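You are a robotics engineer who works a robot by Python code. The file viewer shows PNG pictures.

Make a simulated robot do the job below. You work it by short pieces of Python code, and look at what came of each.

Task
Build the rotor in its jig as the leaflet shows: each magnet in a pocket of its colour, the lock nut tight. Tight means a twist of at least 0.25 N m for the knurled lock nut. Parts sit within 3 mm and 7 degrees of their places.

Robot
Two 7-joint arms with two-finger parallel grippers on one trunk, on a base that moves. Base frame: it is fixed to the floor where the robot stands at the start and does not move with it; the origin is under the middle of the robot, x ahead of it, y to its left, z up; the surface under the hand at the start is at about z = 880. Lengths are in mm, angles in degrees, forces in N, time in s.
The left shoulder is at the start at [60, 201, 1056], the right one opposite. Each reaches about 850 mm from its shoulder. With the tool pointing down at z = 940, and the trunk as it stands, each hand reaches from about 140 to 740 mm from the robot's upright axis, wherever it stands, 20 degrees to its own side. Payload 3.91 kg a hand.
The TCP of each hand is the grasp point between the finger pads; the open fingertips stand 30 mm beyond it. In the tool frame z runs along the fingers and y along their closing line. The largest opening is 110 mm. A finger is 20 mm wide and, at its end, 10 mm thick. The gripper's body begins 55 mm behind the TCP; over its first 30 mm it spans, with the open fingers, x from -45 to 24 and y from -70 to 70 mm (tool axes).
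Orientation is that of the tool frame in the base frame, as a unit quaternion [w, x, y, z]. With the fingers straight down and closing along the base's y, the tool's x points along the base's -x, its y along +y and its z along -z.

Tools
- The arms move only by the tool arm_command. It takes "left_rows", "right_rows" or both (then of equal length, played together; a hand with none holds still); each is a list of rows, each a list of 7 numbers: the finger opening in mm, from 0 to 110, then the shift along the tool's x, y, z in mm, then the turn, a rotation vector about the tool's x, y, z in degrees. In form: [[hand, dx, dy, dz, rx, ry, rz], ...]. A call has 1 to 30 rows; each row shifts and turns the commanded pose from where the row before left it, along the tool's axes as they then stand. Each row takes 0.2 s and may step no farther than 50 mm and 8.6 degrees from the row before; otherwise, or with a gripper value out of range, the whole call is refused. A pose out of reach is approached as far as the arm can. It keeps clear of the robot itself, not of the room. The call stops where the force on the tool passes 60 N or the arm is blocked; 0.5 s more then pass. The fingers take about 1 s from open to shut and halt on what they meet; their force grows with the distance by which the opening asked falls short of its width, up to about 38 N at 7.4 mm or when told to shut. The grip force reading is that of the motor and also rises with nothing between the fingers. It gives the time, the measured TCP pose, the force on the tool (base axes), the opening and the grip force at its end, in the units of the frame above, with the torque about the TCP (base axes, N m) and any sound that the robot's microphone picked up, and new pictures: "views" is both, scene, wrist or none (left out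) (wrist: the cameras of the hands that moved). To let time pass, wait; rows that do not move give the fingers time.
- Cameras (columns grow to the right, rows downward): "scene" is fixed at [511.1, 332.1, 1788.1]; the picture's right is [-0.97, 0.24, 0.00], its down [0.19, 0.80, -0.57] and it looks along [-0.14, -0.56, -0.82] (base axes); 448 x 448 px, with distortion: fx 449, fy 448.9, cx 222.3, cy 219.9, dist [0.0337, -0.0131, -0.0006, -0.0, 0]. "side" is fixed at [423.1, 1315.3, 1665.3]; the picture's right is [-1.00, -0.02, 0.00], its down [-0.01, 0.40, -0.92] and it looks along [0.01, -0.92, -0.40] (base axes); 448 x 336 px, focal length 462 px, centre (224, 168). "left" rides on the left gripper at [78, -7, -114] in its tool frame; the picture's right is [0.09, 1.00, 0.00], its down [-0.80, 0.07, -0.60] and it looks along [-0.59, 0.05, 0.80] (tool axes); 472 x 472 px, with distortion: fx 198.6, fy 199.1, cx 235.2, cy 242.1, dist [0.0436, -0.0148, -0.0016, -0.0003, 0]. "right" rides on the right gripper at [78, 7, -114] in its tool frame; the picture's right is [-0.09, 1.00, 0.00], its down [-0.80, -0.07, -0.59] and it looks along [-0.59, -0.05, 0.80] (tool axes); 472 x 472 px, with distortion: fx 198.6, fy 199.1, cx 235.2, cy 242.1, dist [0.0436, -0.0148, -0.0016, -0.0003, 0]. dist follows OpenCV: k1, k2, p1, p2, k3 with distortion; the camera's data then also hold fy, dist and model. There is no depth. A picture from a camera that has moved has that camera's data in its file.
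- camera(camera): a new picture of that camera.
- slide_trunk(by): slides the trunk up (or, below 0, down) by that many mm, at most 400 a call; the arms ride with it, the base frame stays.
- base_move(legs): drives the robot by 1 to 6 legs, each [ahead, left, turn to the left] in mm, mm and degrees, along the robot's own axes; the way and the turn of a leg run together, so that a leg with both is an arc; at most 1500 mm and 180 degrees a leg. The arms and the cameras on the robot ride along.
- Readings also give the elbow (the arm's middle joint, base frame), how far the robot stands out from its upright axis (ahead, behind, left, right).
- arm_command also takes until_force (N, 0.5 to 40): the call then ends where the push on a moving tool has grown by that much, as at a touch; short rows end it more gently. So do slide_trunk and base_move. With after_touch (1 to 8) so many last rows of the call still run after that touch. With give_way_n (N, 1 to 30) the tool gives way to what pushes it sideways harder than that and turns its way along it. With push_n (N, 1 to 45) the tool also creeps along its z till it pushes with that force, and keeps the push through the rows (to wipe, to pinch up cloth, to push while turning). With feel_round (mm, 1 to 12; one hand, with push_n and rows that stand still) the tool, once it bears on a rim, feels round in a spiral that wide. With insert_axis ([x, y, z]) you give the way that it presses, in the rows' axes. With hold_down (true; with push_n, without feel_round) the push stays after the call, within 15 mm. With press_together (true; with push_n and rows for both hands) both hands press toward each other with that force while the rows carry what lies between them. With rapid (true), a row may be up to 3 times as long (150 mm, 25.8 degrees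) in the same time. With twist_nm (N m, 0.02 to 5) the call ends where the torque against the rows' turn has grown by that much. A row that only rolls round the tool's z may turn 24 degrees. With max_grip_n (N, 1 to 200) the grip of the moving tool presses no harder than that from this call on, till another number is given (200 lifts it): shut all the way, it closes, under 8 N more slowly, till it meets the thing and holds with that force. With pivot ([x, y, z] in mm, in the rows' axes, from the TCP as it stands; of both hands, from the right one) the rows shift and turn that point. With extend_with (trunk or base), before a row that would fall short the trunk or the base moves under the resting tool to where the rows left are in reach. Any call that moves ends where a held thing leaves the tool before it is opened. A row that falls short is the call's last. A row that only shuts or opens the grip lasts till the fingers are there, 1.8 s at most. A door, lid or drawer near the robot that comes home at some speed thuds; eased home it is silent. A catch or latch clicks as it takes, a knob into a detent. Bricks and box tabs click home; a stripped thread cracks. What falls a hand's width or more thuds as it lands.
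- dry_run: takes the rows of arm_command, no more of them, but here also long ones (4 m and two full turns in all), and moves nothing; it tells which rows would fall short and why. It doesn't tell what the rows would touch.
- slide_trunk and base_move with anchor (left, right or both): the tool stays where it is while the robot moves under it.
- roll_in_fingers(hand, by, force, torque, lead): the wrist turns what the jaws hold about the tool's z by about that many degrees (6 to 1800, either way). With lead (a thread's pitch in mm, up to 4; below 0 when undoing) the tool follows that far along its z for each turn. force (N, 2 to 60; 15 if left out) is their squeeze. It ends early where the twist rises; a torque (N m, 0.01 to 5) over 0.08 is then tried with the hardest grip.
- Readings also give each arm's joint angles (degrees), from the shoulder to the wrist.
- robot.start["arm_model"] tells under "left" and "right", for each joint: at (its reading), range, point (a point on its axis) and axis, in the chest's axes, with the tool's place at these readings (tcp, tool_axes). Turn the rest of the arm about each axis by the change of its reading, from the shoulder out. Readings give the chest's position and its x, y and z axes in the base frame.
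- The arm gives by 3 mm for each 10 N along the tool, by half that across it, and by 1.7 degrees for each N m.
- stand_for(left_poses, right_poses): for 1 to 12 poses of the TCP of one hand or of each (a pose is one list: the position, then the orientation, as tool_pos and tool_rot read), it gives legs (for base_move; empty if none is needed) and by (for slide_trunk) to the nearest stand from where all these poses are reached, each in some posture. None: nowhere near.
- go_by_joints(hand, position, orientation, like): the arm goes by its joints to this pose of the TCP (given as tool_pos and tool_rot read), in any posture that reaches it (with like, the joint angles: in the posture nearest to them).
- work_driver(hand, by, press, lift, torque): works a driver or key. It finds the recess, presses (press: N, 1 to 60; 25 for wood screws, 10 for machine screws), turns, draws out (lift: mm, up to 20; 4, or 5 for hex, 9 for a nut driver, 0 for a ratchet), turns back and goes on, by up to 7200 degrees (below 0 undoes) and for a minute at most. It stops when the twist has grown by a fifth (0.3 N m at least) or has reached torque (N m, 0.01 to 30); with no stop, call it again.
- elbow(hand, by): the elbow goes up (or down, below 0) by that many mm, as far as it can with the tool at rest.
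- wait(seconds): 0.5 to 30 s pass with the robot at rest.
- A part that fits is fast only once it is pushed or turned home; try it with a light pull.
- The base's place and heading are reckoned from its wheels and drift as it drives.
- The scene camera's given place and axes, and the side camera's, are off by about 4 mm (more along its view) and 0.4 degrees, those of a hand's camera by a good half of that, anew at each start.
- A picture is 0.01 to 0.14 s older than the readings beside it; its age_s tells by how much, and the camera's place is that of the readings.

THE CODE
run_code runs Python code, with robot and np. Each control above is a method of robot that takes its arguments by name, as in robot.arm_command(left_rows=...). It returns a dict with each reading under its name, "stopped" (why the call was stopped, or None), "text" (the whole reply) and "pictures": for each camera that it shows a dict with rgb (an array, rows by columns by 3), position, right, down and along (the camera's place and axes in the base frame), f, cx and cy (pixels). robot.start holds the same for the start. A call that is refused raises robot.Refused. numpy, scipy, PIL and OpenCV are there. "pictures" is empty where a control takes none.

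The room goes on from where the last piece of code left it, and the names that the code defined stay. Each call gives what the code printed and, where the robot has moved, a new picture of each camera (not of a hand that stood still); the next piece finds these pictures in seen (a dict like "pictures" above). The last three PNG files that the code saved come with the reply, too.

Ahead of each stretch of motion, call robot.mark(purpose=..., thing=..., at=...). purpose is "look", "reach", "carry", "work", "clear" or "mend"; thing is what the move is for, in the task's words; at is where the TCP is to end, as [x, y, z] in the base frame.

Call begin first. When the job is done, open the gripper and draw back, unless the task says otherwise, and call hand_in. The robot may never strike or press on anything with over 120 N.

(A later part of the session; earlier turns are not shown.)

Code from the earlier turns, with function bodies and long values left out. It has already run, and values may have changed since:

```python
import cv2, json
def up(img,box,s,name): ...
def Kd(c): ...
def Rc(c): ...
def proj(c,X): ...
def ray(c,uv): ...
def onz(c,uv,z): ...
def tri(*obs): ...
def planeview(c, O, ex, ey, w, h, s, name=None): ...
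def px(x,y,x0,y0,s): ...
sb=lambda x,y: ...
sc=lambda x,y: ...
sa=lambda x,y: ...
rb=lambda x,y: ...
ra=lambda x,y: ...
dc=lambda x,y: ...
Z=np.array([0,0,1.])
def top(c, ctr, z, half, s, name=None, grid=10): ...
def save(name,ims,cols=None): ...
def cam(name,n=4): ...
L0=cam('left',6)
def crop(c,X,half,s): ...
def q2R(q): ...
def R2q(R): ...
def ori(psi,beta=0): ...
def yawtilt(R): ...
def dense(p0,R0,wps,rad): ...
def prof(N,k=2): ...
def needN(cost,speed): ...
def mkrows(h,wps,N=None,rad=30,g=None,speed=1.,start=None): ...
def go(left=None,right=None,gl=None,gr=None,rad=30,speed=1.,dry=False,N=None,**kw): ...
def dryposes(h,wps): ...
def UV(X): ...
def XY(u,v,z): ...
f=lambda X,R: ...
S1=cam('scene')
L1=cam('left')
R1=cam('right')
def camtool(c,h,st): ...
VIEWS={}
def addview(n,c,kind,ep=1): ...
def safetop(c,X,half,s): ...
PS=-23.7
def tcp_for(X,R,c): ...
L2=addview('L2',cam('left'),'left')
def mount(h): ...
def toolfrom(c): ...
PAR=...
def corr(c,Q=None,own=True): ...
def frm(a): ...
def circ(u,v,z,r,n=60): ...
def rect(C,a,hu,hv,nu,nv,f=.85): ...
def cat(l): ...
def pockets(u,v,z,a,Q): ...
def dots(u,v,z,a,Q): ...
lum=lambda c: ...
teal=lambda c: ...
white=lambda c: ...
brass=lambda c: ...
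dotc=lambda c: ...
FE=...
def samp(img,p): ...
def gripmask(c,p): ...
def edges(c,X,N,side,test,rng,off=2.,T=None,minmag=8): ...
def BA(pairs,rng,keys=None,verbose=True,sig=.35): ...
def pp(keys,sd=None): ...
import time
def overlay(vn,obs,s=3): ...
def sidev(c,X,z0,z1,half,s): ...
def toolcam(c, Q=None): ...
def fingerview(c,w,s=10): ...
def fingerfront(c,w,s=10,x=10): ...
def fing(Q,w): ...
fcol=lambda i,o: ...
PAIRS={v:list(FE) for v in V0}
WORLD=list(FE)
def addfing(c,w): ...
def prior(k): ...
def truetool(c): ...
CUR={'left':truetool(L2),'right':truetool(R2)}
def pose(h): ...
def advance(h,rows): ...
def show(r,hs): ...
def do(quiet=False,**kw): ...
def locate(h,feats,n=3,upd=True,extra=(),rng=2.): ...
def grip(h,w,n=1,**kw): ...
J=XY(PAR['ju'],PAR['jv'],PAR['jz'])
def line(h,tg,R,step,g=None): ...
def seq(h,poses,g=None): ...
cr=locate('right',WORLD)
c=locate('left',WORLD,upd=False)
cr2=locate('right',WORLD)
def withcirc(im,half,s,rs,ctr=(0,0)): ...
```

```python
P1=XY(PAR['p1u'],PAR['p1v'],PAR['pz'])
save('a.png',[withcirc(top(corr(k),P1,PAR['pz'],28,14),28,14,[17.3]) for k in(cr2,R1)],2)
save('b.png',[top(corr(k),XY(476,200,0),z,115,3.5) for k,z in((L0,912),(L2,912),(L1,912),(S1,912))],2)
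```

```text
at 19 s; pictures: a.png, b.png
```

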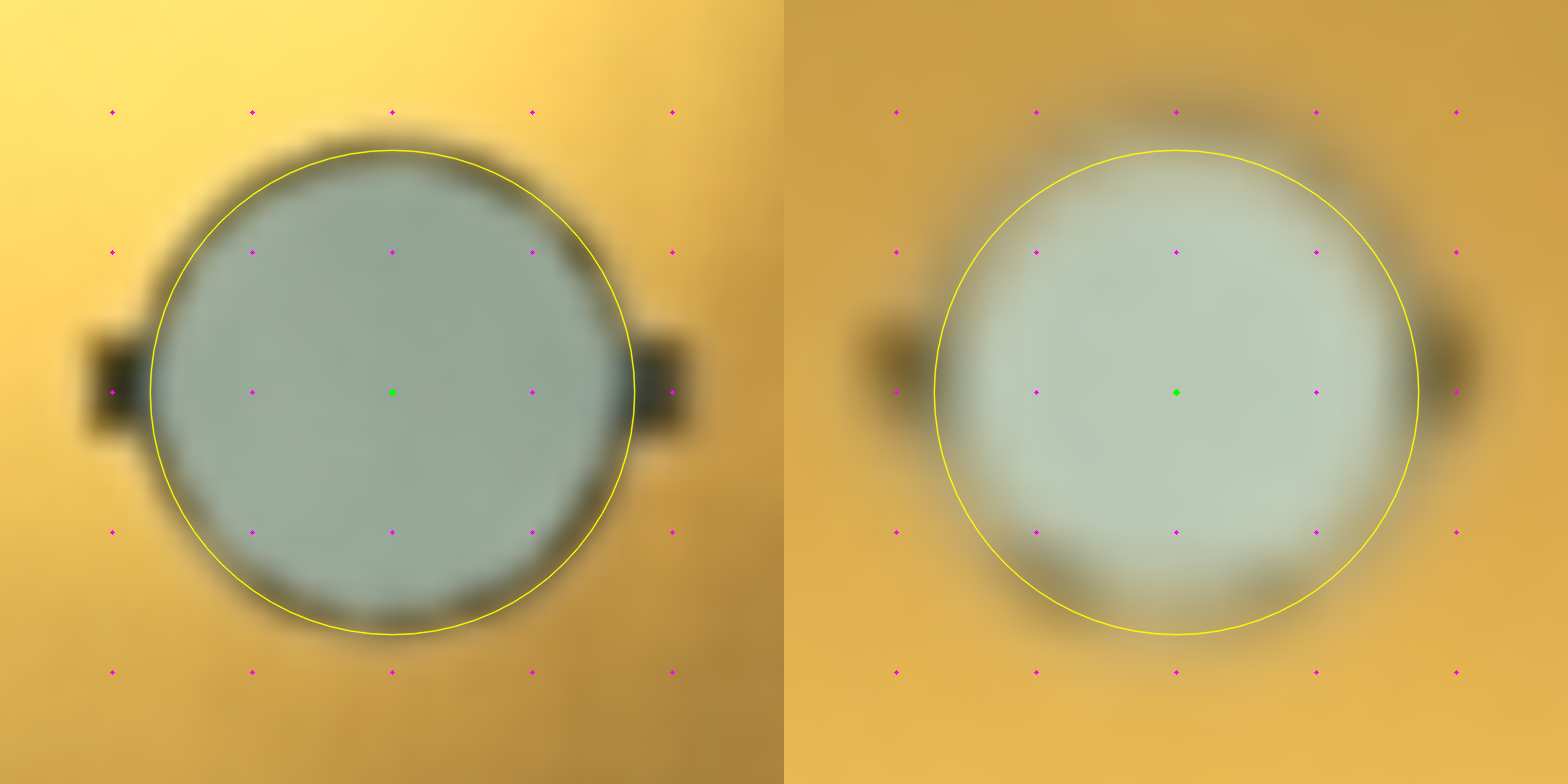

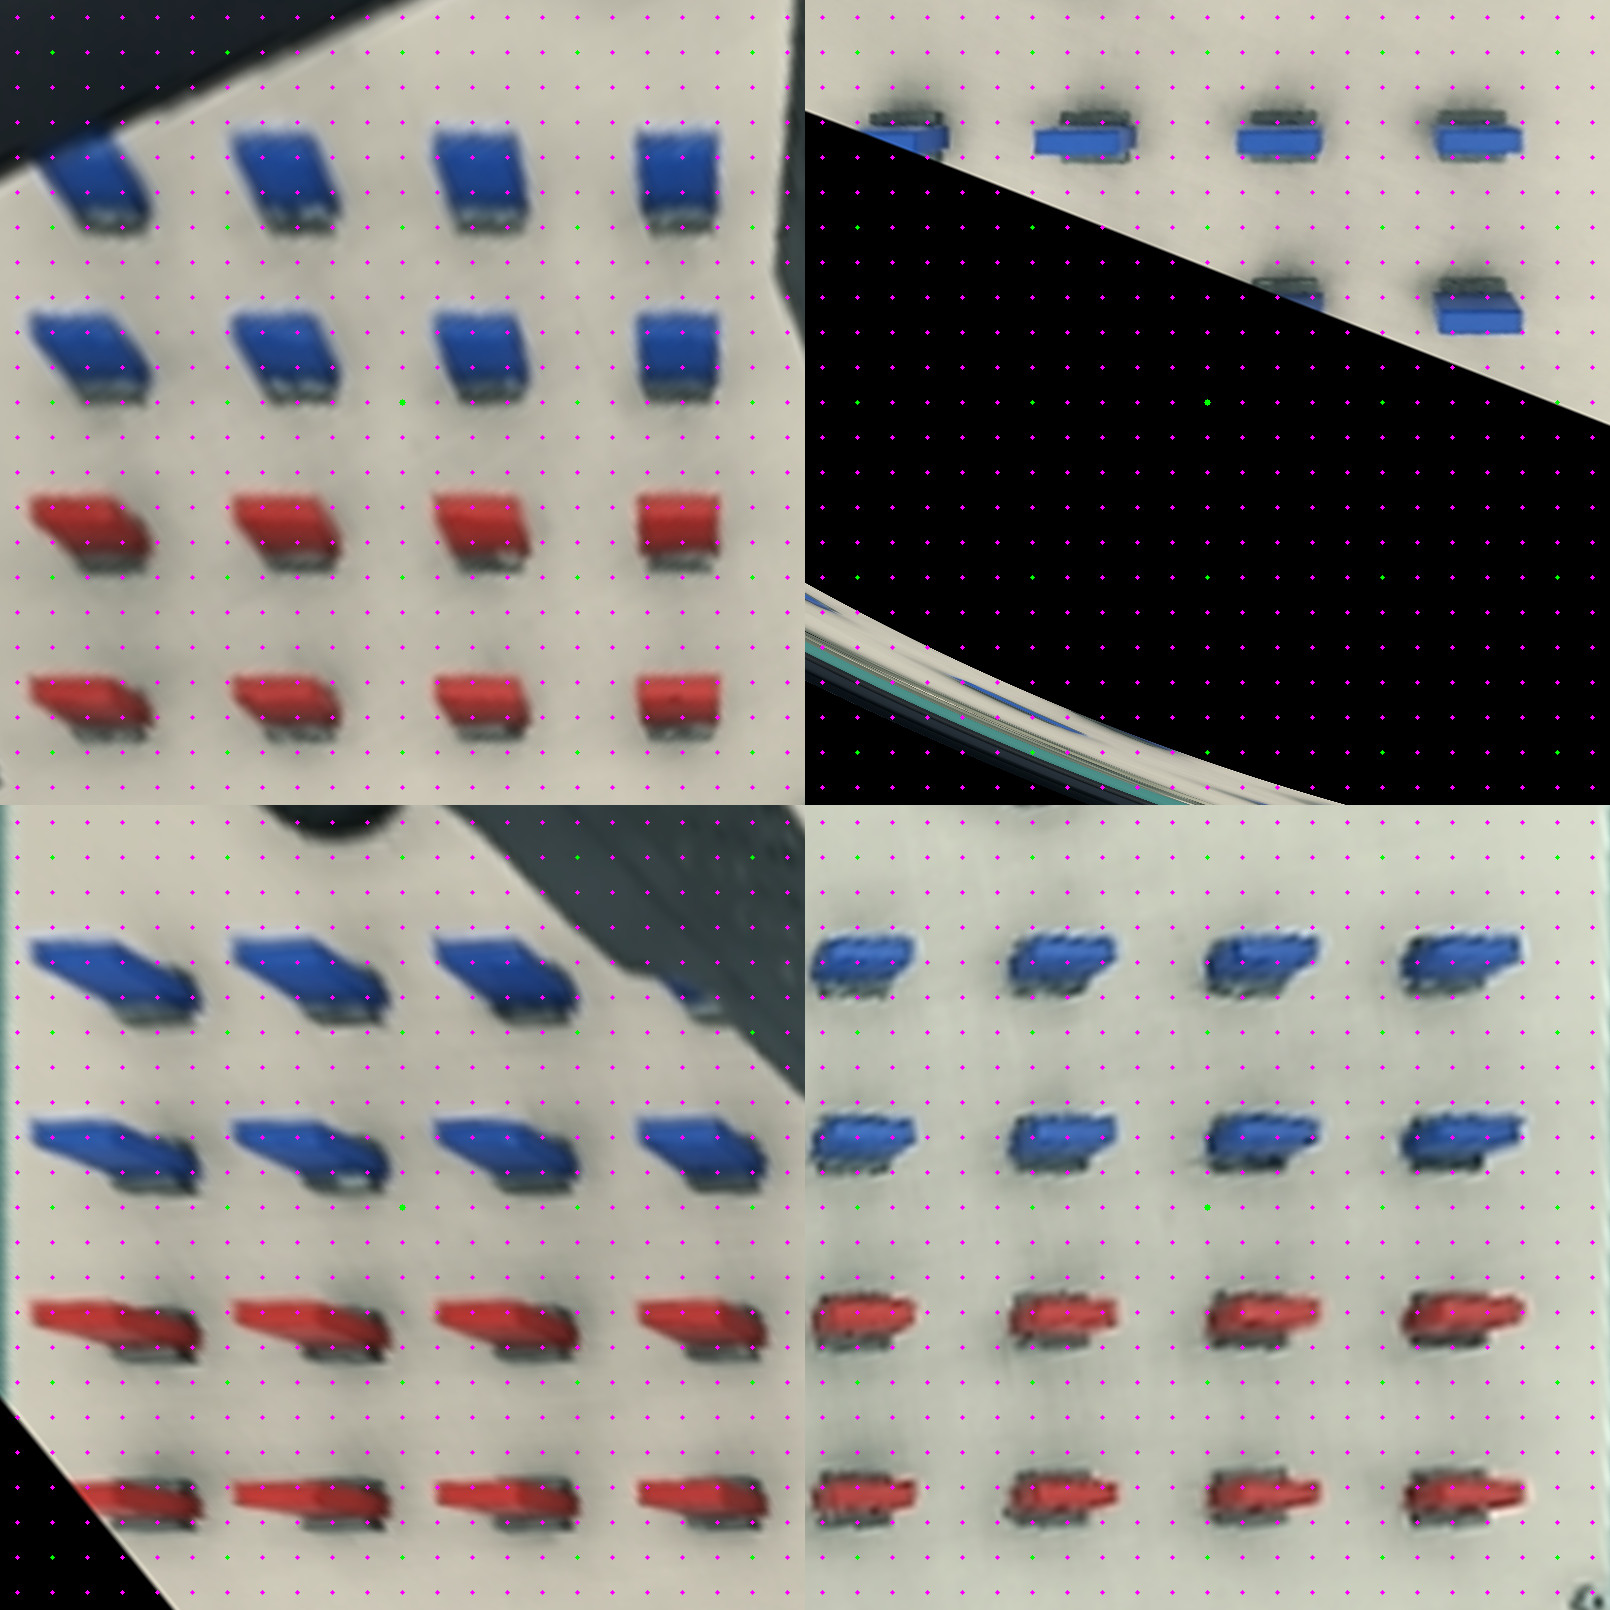

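```python
robot.mark(purpose='carry',thing='shaft',at=XY(504.9,-88.9,1048).tolist())
do(left_rows=[[0,0,0,3,0,0,0],[0,0,0,2,0,0,0]])
CUR['left']=(XY(504.9,-88.9,1046.3),CUR['left'][1])
robot.mark(purpose='clear',thing='shaft',at=XY(504.9,-88.9,1090).tolist())
grip('left',44)
def O(a,b=0): return ori(PS+a,b)
Rp=O(-90,35)
wl=[(XY(504.9,-88.9,1100),O(-26.3)),(XY(410,90,1075),O(-85)),(XY(394.5,121.3,985),O(-90))]
pc=XY(580.7,-322.7,901)
wr=[(tcp_for(pc+XY(0,-30,40),Rp,23),Rp),(tcp_for(pc+XY(0,-29,0),Rp,23),Rp)]
robot.mark(purpose='reach',thing='end plate (right hand); left hand clears to the magnets',at=wr[-1][0].tolist())
go(left=wl,right=wr,gl=lambda s:44 if s<.4 else 24,rad={'left':[22,50],'right':20},speed=.8)
cl=locate('left',WORLD); cr=locate('right',WORLD,extra=['p1u','p1v'])
up(cr['rgb'],(100,100,380,280),4.5,'a.png'); up(cl['rgb'],(100,20,380,280),4.5,'b.png')
```

```text
left UV [ 505.5  -88.4 1047.9] read-cur [0.6 0.5 1.6] yaw -26.3 [0.1, -0.3, -0.0] F [-0.   0.1 -5.6] T [-0.01  0.   -0.01] w 24.6 37.9
  t 19.9 stopped None []
left UV [ 504.1  -88.5 1048.5] read-cur [-0.8  0.4  2.2] yaw -26.3 [0.0, -0.3, -0.0] F [-0.2 -0.3  0. ] T [-0.02 -0.01 -0.01] w 44.9 0.0
  t 21.6 stopped None []
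left UV [394.4 122.5 983.7] read-cur [-0.1  1.2 -1.3] yaw -90.1 [-0.2, -0.3, 0.0] F [-0.   0.5 -0.2] T [-0.01 -0.    0.02] w 24.1 0.0
right UV [ 579.7 -363.2  921.3] read-cur [-1.   1.7  1.5] yaw -89.9 [0.1, 35.0, 0.0] F [ 0.7 -0.1  0.3] T [ 0.   -0.01 -0.01] w 110.0 0.0
  t 25.5 stopped None []
L10 n 38 vis UV [394.4 121.1 983.6] yaw -90.22 [-0.11, -0.31, 0.0] vis-cur [-0.1 -0.2 -1.4] [-0.11 -0.31  0.22] own [-0.49 -0.75  0.57 -0.04  0.02 -0.  ] sd [0.23 0.3  0.44]
R5 n 138 vis UV [ 579.8 -363.6  921.1] yaw -89.96 [-0.02, 34.91, -0.01] vis-cur [-0.9  1.3  1.2] [ 0.01 -0.09 -0.04] own [ 0.63 -0.12  0.84  0.05 -0.02 -0.05] sd [0.17 0.13 0.1 ]
p1u=580.83±0.11, p1v=-322.24±0.10
at 26 s; pictures: scene, right, left, side, a.png, b.png
```

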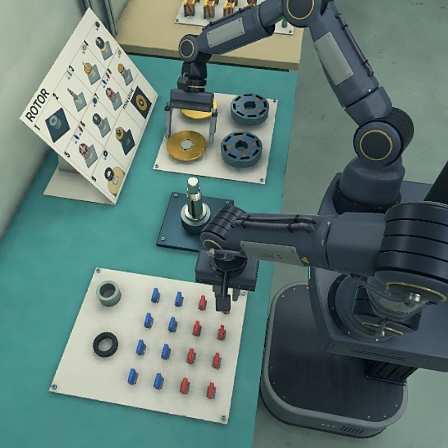

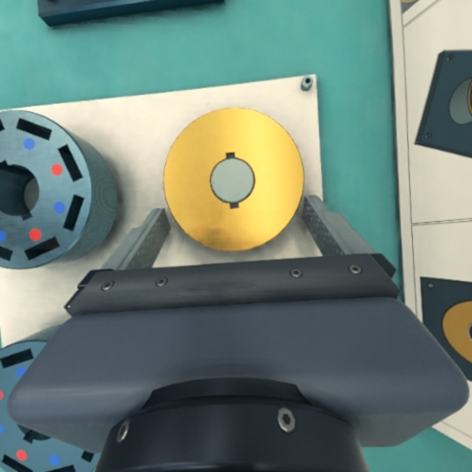

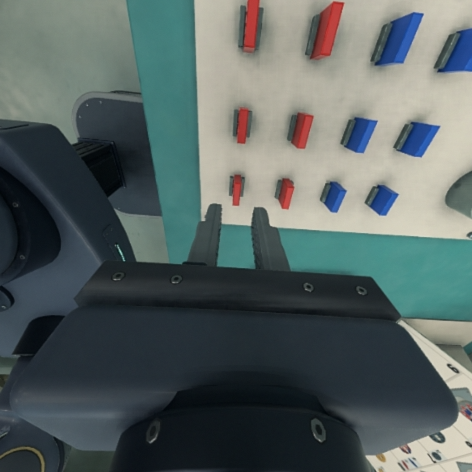

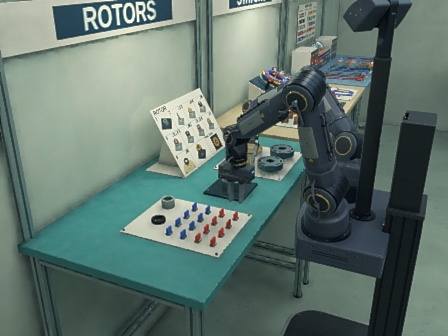

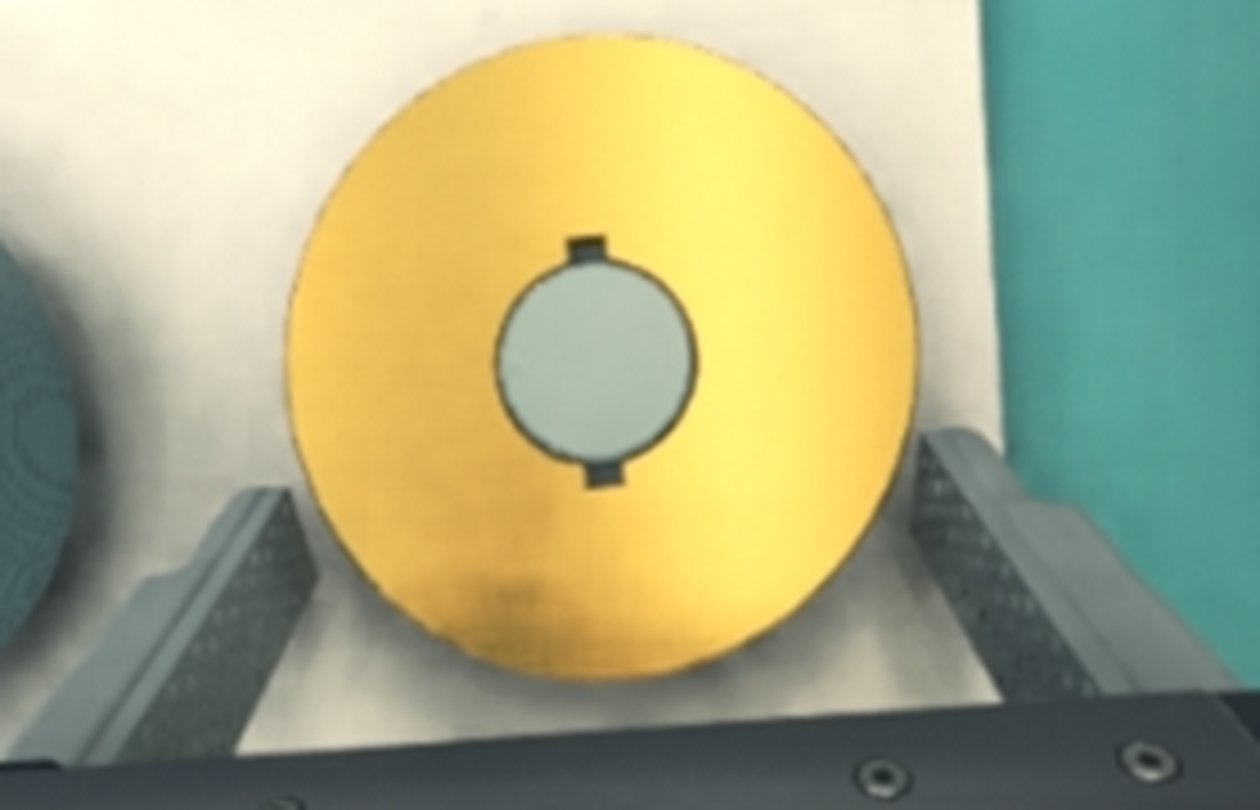

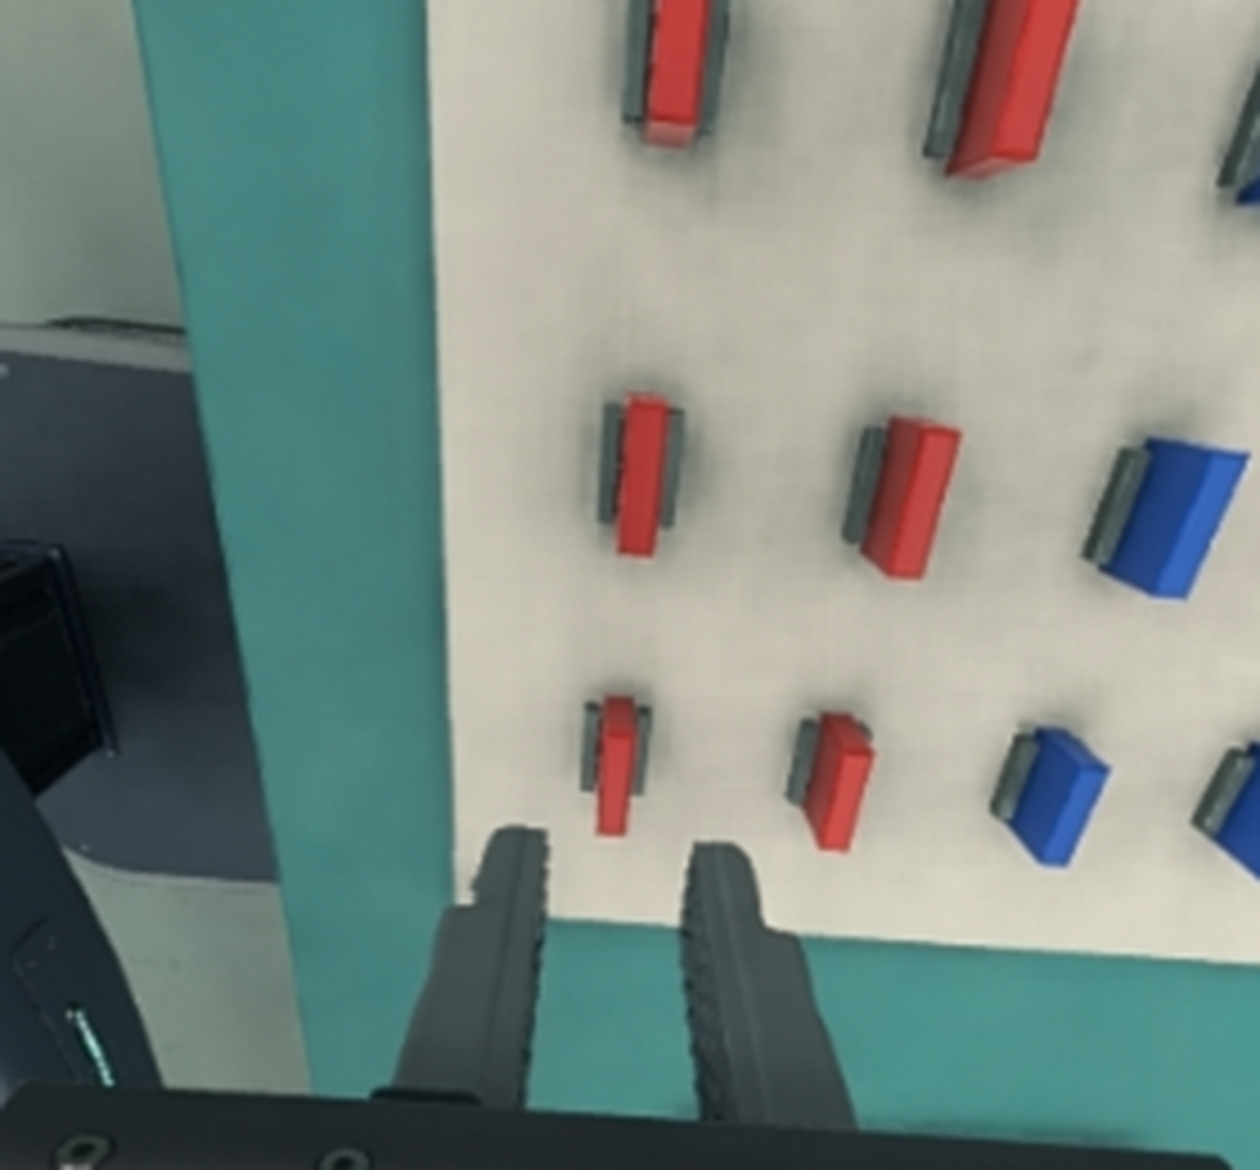

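```python
PAR.update(mu=394.5,mv=121.3,mdu=52.,mdv=58.,ma=.18,mz=911.5,ml=11.7,mt=3.2,pbr=17.6,ppr=16.7)
def magc(i,j,Q=None):
    Q=Q or PAR; e1,e2=frm(Q['ma']); return XY(Q['mu'],Q['mv'],Q['mz'])+i*Q['mdu']*e1+j*Q['mdv']*e2
def magtop(Q,i,j): return rect(magc(i,j,Q),Q['ma'],Q['mt'],Q['ml'],2,5,.0+.6)
def magtop(Q,i,j):
    C=magc(i,j,Q); e1,e2=frm(Q['ma']); X=[];N=[]
    for s in(1,-1):
        for t in np.linspace(-.7,.7,5): X.append(C+s*Q['mt']*e1+t*Q['ml']*e2);N.append(s*e1)
        for t in(-.25,.25): X.append(C+s*Q['ml']*e2+t*Q['mt']*e1);N.append(s*e2)
    return np.array(X),np.array(N)
def magvert(Q,i,j):
    C=magc(i,j,Q); e1,e2=frm(Q['ma']); X=[];N=[]
    for s in(1,-1):
        for t in(1,-1):
            for z in(4,8,12): X.append(C+s*Q['mt']*e1+t*Q['ml']*e2-z*Z);N.append((s*e1+t*e2)/2**.5)
    return np.array(X),np.array(N),np.tile(Z,(len(X),1))
mcol=lambda c:(c[:,0]>1.6*c[:,1])|((c[:,2]>1.4*c[:,1])&(c[:,2]>2*c[:,0]))
mtest=lambda i,o:mcol(i)&(o.max(1)<1.35*o.min(1))&(lum(o)>100)
MAGS=[(i,j) for i in range(4) for j in range(4)]
FE['magT']=(lambda Q:cat([magtop(Q,*m) for m in MAGS]),'far',mtest)
def mv_(Q):
    l=[magvert(Q,*m) for m in MAGS]; return tuple(np.vstack([x[k] for x in l]) for k in range(3))
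FE['magV']=(mv_,'all',mtest)
WORLD=[f for f in FE if not f.startswith('fing')]
for v in('L0','L1','L2','S0','S1'): PAIRS[v]=list(WORLD)
noslot=[f for f in WORLD if f!='slot']
for v in('L3','L5','L6','L10','R3','R5'): PAIRS[v]=list(noslot)
addfing(VIEWS['L3'],40); addfing(VIEWS['L10'],24); addfing(VIEWS['R5'],110)
def allkeys(): return [k for k in PAR if '_' not in k or (k.split('_')[0] in PAIRS and k[0]!='f')]
def prior(k):
    if k[:-1] in('scene','side'): return 5. if int(k[-1])<3 else .4
    if k[:-1] in('left','right'): return 2.3 if int(k[-1])<3 else .25
    if k[:2]=='ep': return 3. if int(k[-1])<2 else .3
    if k=='fz': return .3
    if k=='fy': return .3
    if '_' in k: return .7 if int(k[-1])<3 else .06
    return None
t0=time.time(); obs,sd=BA(PAIRS,2.5,allkeys()); obs,sd=BA(PAIRS,1.5,allkeys()); print(time.time()-t0); pp([k for k in PAR if '_' not in k],sd)
for v in PAIRS:
    if v[0] in 'LR': pp([f'{v}_{i}' for i in range(6)])
CUR['left']=truetool(VIEWS['L10']); CUR['right']=truetool(VIEWS['R5']); print(UV(CUR['left'][0]),UV(CUR['right'][0]))
P1=XY(PAR['p1u'],PAR['p1v'],PAR['pz'])
save('a.png',[withcirc(top(corr(cr),P1,PAR['pz'],62,9),62,9,[17.6,55])]); save('b.png',[overlay('L10',obs,3)[:800]])
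```

```text
{'D1': (327, 0.2), 'L0': (421, 0.16), 'L1': (643, 0.17), 'L10': (183, 0.17), 'L2': (192, 0.19), 'L3': (92, 0.21), 'L5': (416, 0.18), 'L6': (299, 0.21), 'R0': (529, 0.16), 'R1': (610, 0.21), 'R2': (248, 0.21), 'R3': (230, 0.23), 'R5': (137, 0.19), 'S0': (600, 0.2), 'S1': (575, 0.19), 'S2': (326, 0.17), 'fL0': (48, 0.13), 'fL1': (48, 0.16), 'fL10': (49, 0.27), 'fL2': (50, 0.15), 'fL3': (46, 0.29), 'fR0': (46, 0.25), 'fR1': (40, 0.12), 'fR2': (32, 0.17), 'fR5': (33, 0.16)}
{'D1': (344, 0.18), 'L0': (406, 0.15), 'L1': (624, 0.15), 'L10': (179, 0.15), 'L2': (190, 0.15), 'L3': (103, 0.15), 'L5': (408, 0.16), 'L6': (296, 0.17), 'R0': (518, 0.15), 'R1': (634, 0.17), 'R2': (251, 0.18), 'R3': (234, 0.21), 'R5': (135, 0.17), 'S0': (595, 0.16), 'S1': (577, 0.16), 'S2': (321, 0.15), 'fL0': (48, 0.14), 'fL1': (47, 0.14), 'fL10': (47, 0.29), 'fL2': (50, 0.15), 'fL3': (47, 0.3), 'fR0': (46, 0.28), 'fR1': (40, 0.14), 'fR2': (28, 0.15), 'fR5': (33, 0.15)}
6.320870876312256
ju=505.18±0.25, jv=-88.77±0.24, ja=0.13±0.06, jz=924.62±0.43, jr=35.44±0.04, jsl=12.85±0.12, jsw=9.04±0.07, jh=80.26±0.09, jbz=888.98±0.47, tz=887.00±20.00, au=506.03±0.30, av=-403.08±0.39, aa=0.16±0.04, ahu=149.71±0.14, ahv=164.84±0.19, az=884.77±0.43, bu=528.85±0.31, bv=208.44±0.36, ba=0.20±0.04, bhu=174.73±0.17, bhv=137.31±0.14, p1u=580.43±0.28, p1v=-322.80±0.32, p2u=580.90±0.36, p2v=-482.89±0.47, pz=903.02±0.45, pr=55.14±0.09, pt=2.08±0.38, pb=17.00±20.00, c1u=430.94±0.27, c1v=-323.25±0.31, c1a=20.17±0.05, c2u=431.42±0.33, c2v=-482.93±0.44, c2a=-29.95±0.14, cz=925.44±0.42, cr=54.44±0.06, ct=26.79±0.17, kr=43.86±0.05, kl=12.07±0.04, kw=3.58±0.02, cb=17.00±20.00, dr=33.41±0.05, dd=3.84±0.03, scene0=3.62±0.86, scene1=0.43±0.72, scene2=-1.60±0.91, scene3=-0.22±0.03, scene4=-0.13±0.04, scene5=0.04±0.04, side0=-1.51±1.63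, side1=0.04±1.96, side2=6.43±2.26, side3=-0.02±0.06, side4=-0.07±0.05, side5=-0.17±0.06, left0=-0.64±0.10, left1=-0.68±0.20, left2=-2.86±0.31, left3=0.08±0.04, left4=-0.15±0.03, left5=0.09±0.03, right0=1.02±0.12, right1=1.91±0.22, right2=-1.32±0.29, right3=0.18±0.04, right4=0.03±0.04, right5=0.20±0.03, ep0=0.15±0.62, ep1=1.03±0.65, ep2=0.05±0.05, fx=9.62±0.04, fy=0.67±0.05, ft=9.44±0.07, fz=-0.01±0.28, mu=394.65±0.29, mv=121.72±0.32, mdu=51.86±0.05, mdv=57.91±0.06, ma=0.17±0.04, mz=910.45±0.43, ml=11.88±0.03, mt=3.43±0.03, pbr=17.60±20.00, ppr=16.70±20.00
L0_0=-0.03, L0_1=0.22, L0_2=-0.89, L0_3=0.01, L0_4=0.03, L0_5=-0.03
L1_0=0.51, L1_1=0.38, L1_2=-0.16, L1_3=0.10, L1_4=-0.03, L1_5=-0.01
L2_0=-0.18, L2_1=0.65, L2_2=-0.94, L2_3=0.01, L2_4=0.00, L2_5=0.04
R0_0=0.04, R0_1=-0.16, R0_2=-0.26, R0_3=-0.01, R0_4=-0.00, R0_5=0.03
R1_0=-0.50, R1_1=0.08, R1_2=-0.94, R1_3=-0.07, R1_4=0.00, R1_5=0.05
R2_0=0.28, R2_1=-0.73, R2_2=0.66, R2_3=-0.02, R2_4=0.00, R2_5=-0.02
L3_0=-1.14, L3_1=0.54, L3_2=0.74, L3_3=-0.03, L3_4=0.08, L3_5=0.06
L5_0=-0.71, L5_1=0.25, L5_2=0.52, L5_3=-0.02, L5_4=-0.01, L5_5=-0.05
L6_0=0.79, L6_1=0.20, L6_2=0.22, L6_3=0.00, L6_4=0.06, L6_5=-0.07
L10_0=-0.36, L10_1=-0.16, L10_2=0.43, L10_3=-0.06, L10_4=0.03, L10_5=0.02
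R3_0=0.96, R3_1=-0.97, R3_2=0.32, R3_3=-0.02, R3_4=-0.06, R3_5=-0.07
R5_0=0.36, R5_1=-0.20, R5_2=0.32, R5_3=0.05, R5_4=-0.02, R5_5=-0.06
[[394.3 121.7 983.5]] [[ 579.6 -363.8  920.6]]
at 26 s; pictures: a.png, b.png
```

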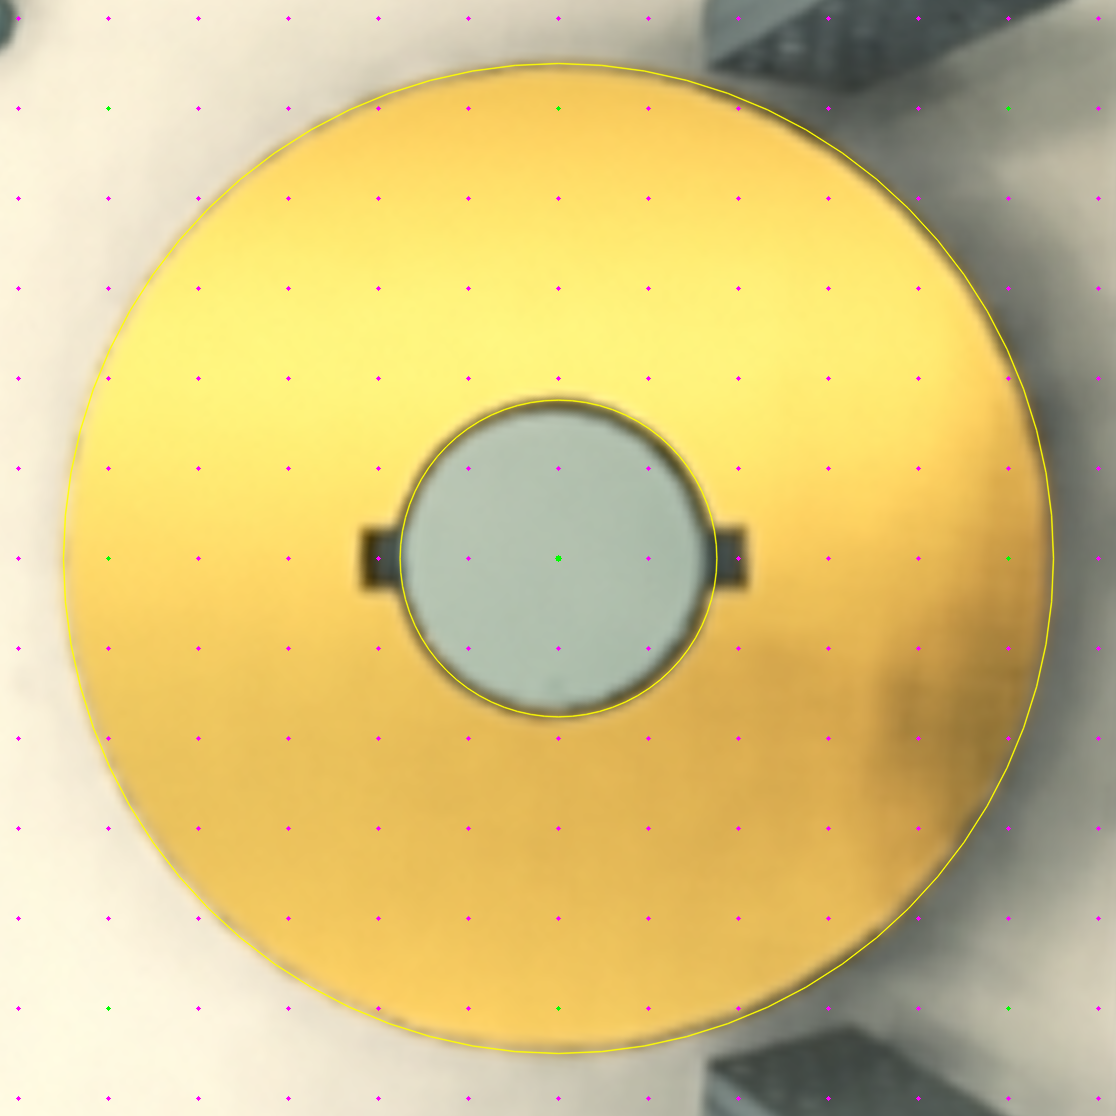

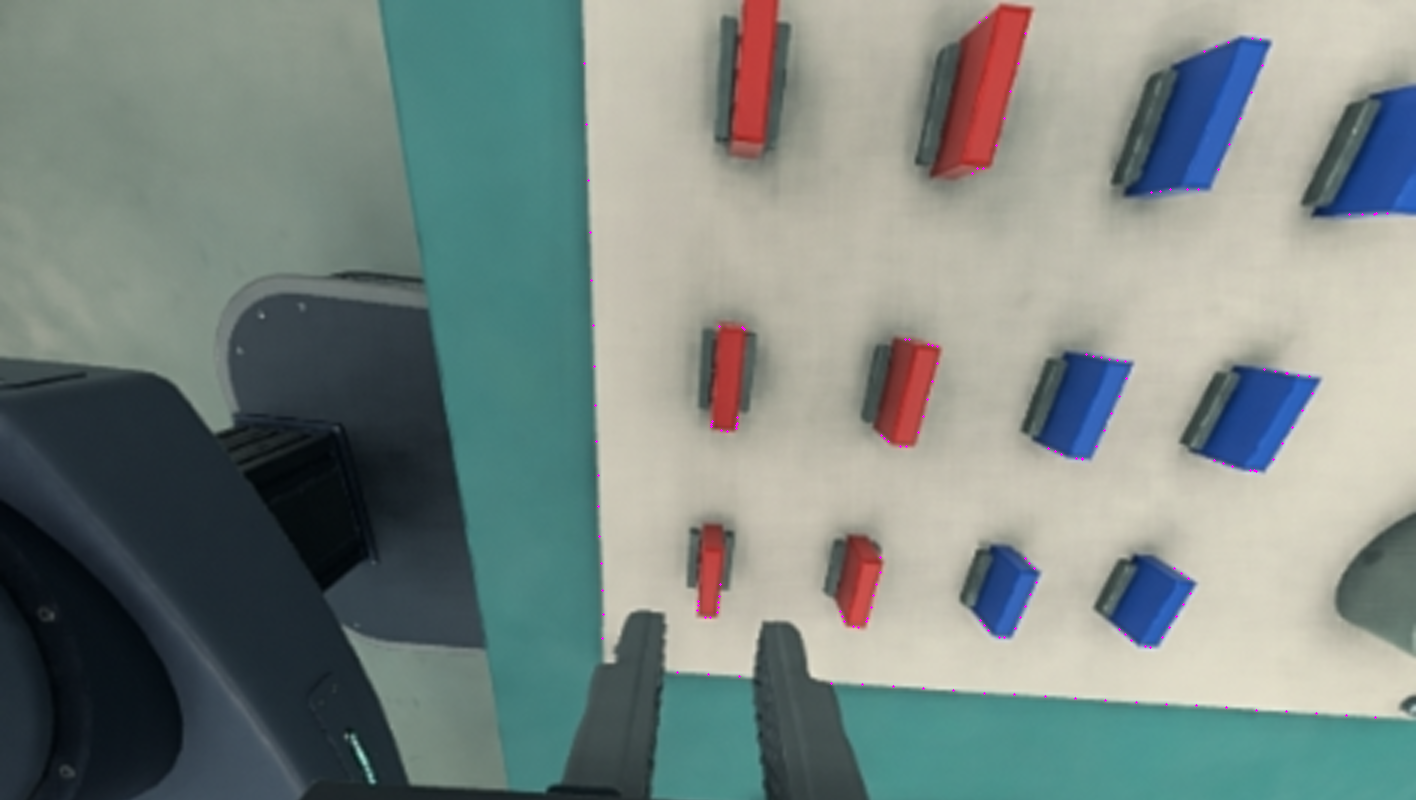

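```python
tg=tcp_for(XY(580.45,-322.4,901),Rp,23)
robot.mark(purpose='reach',thing='end plate',at=tg.tolist())
r=do(right_rows=seq('right',[(tg+XY(0,dv,0),Rp) for dv in(-24,-19,-14,-10,-6,-3,0)]),until_force=12)
cr=locate('right',noslot,extra=['p1u','p1v'])
save('a.png',[withcirc(top(corr(cr),P1,PAR['pz'],68,8),68,8,[17.6,55])])
```

```text
right UV [ 582.2 -335.9  918.2] read-cur [ 1.8 -0.3 -1.6] yaw -89.9 [0.1, 35.0, 0.0] F [-0.6  0.4 -1.4] T [-0.04  0.02  0.01] w 110.0 0.1
  t 27.2 stopped None []
R6 n 118 vis UV [ 581.2 -336.2  918.2] yaw -89.98 [-0.02, 34.91, -0.01] vis-cur [ 0.7 -0.6 -1.6] [-0.   -0.09 -0.03] own [-0.69  0.39 -1.1  -0.03 -0.01 -0.  ] sd [0.2  0.15 0.11]
p1u=580.82±0.12, p1v=-322.61±0.10
at 27 s; pictures: scene, right, side, a.png
```

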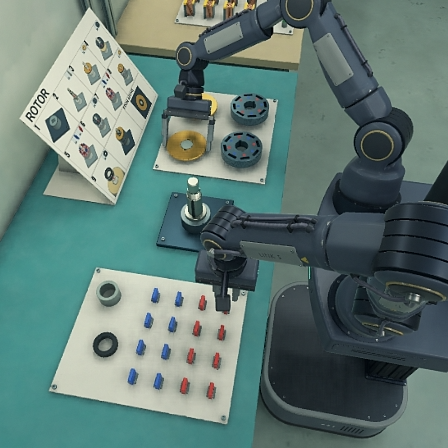

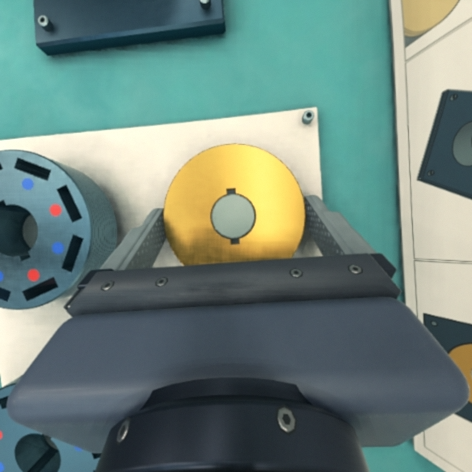

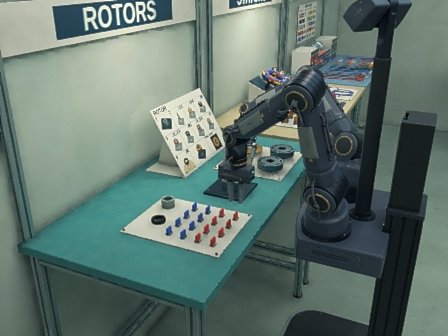

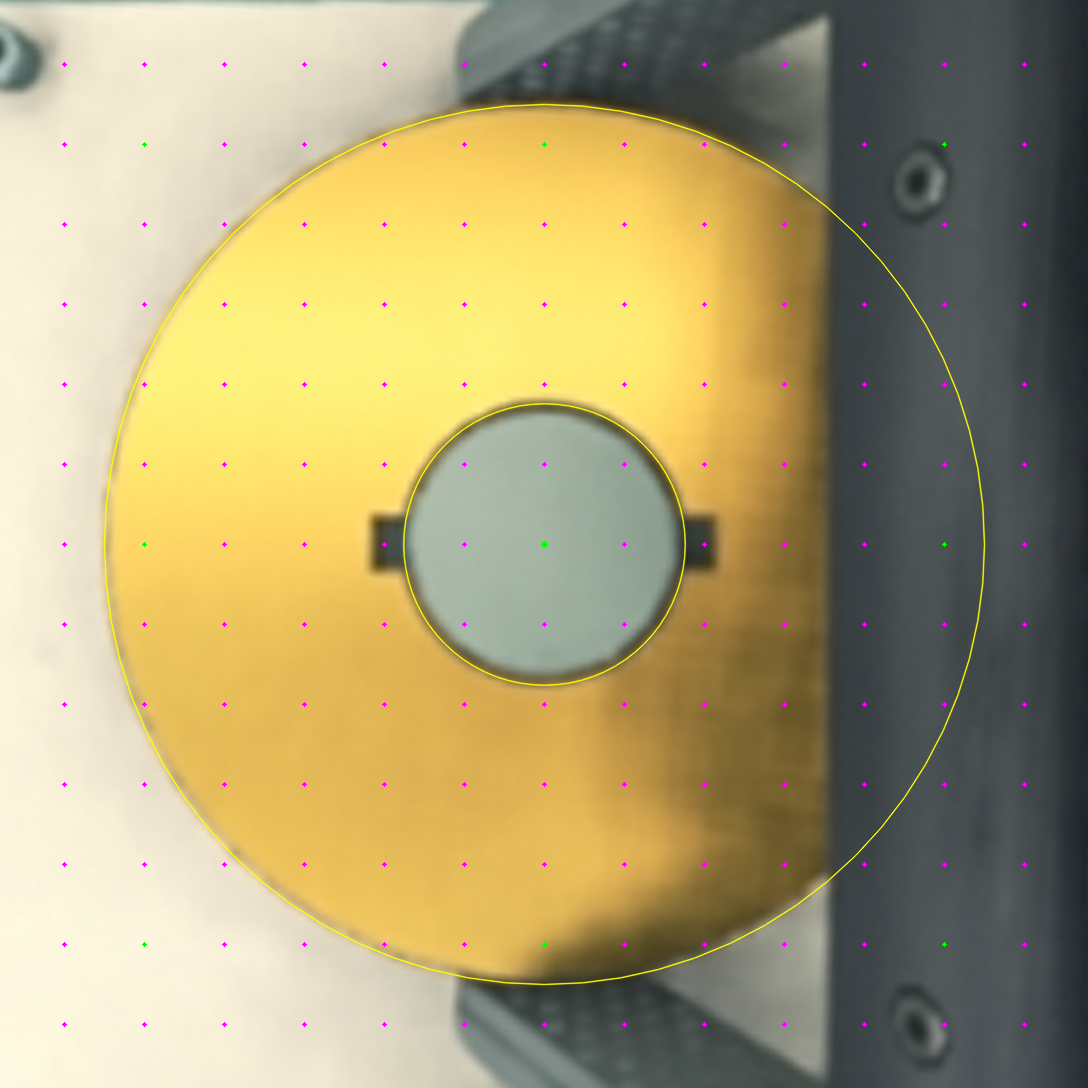

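```python
r=grip('right',0)
cg=locate('right',noslot,extra=['p1u','p1v'])
Jt=XY(PAR['ju'],PAR['jv'],1040.5)
p,R=CUR['right']; HOLD=R.inv().apply(XY(PAR['p1u'],PAR['p1v'],PAR['pz'])-p); print('plate top centre in tool',HOLD)
save('a.png',[withcirc(top(corr(cg),XY(PAR['p1u'],PAR['p1v'],0),PAR['pz'],68,8),68,8,[17.6,55])])
```

```text
right UV [ 582.  -336.   918.5] read-cur [0.8 0.2 0.3] yaw -89.9 [0.2, 35.0, 0.0] F [-0.4  1.2  0. ] T [-0.02 -0.04 -0.01] w 108.8 38.5
  t 28.4 stopped None []
R7 n 118 vis UV [ 581.1 -336.3  918.6] yaw -89.9 [0.07, 34.96, 0.02] vis-cur [-0.1 -0.   0.3] [ 0.12  0.05 -0.01] own [-0.6   0.4  -0.99 -0.01 -0.01 -0.  ] sd [0.2  0.14 0.11]
p1u=581.16±0.12, p1v=-323.02±0.10
plate top centre in tool [ 1.9418991   0.08241773 20.30927405]
at 28 s; pictures: scene, side, a.png
```

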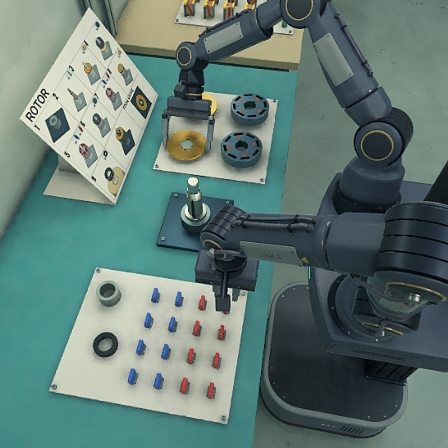

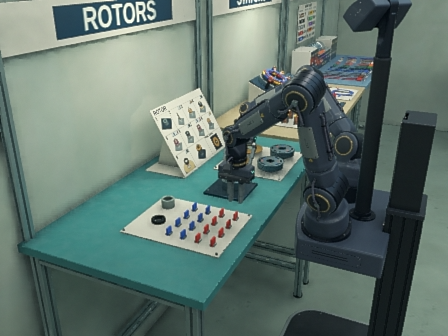

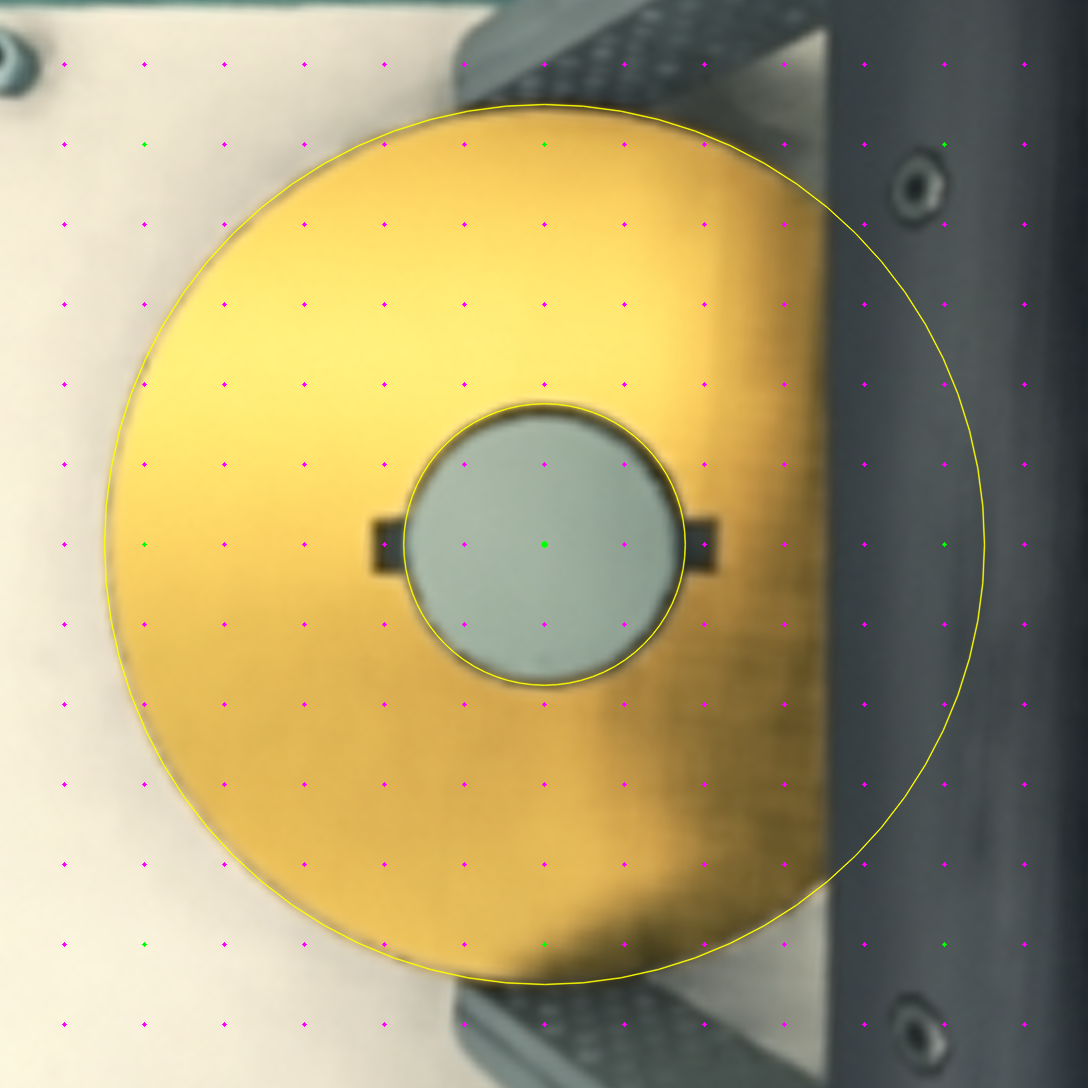

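```python
def at(X,R): return np.array(X,float)-R.apply(HOLD)
ju,jv=PAR['ju'],PAR['jv']
robot.mark(purpose='carry',thing='end plate',at=at(XY(ju,jv,938),Rp).tolist())
P1=XY(PAR['p1u'],PAR['p1v'],PAR['pz'])
go(right=[(at(P1+[0,0,70],Rp),Rp),(at(XY(535,-185,1070),Rp),Rp),(at(XY(ju,jv,1070),Rp),Rp),(at(XY(ju,jv,1052),Rp),Rp)],rad=[35,45,12],speed=.65)
WORLD=[f for f in WORLD if f not in('slot','p1t','p1b')]
cr=locate('right',WORLD)
p,R=CUR['right']; Pc=p+R.apply(HOLD); print(UV(Pc))
save('a.png',[withcirc(top(corr(cr),Pc,Pc[2],30,11),30,11,[17.6]),withcirc(top(corr(cr),Jt,1040.5,30,11),30,11,[12.5]),withcirc(top(corr(cr),Jt,992,30,11),30,11,[17,20.5])])
```

```text
right UV [ 506.9 -100.7 1068.3] read-cur [1.8 1.3 0.8] yaw -89.9 [-0.2, 35.2, -0.1] F [ 0.8  0.2 -3.7] T [-0.02 -0.01  0.  ] w 108.8 38.4
  t 31.6 stopped None []
R8 n 183 vis UV [ 506.4 -100.5 1067.6] yaw -89.96 [-0.23, 35.22, -0.07] vis-cur [1.3 1.5 0.1] [-0.17  0.22 -0.17] own [ 1.16 -0.79 -0.77  0.    0.02 -0.04] sd [0.28 0.27 0.28]
[[ 506.5  -87.2 1052.2]]
at 32 s; pictures: scene, right, side, a.png
```

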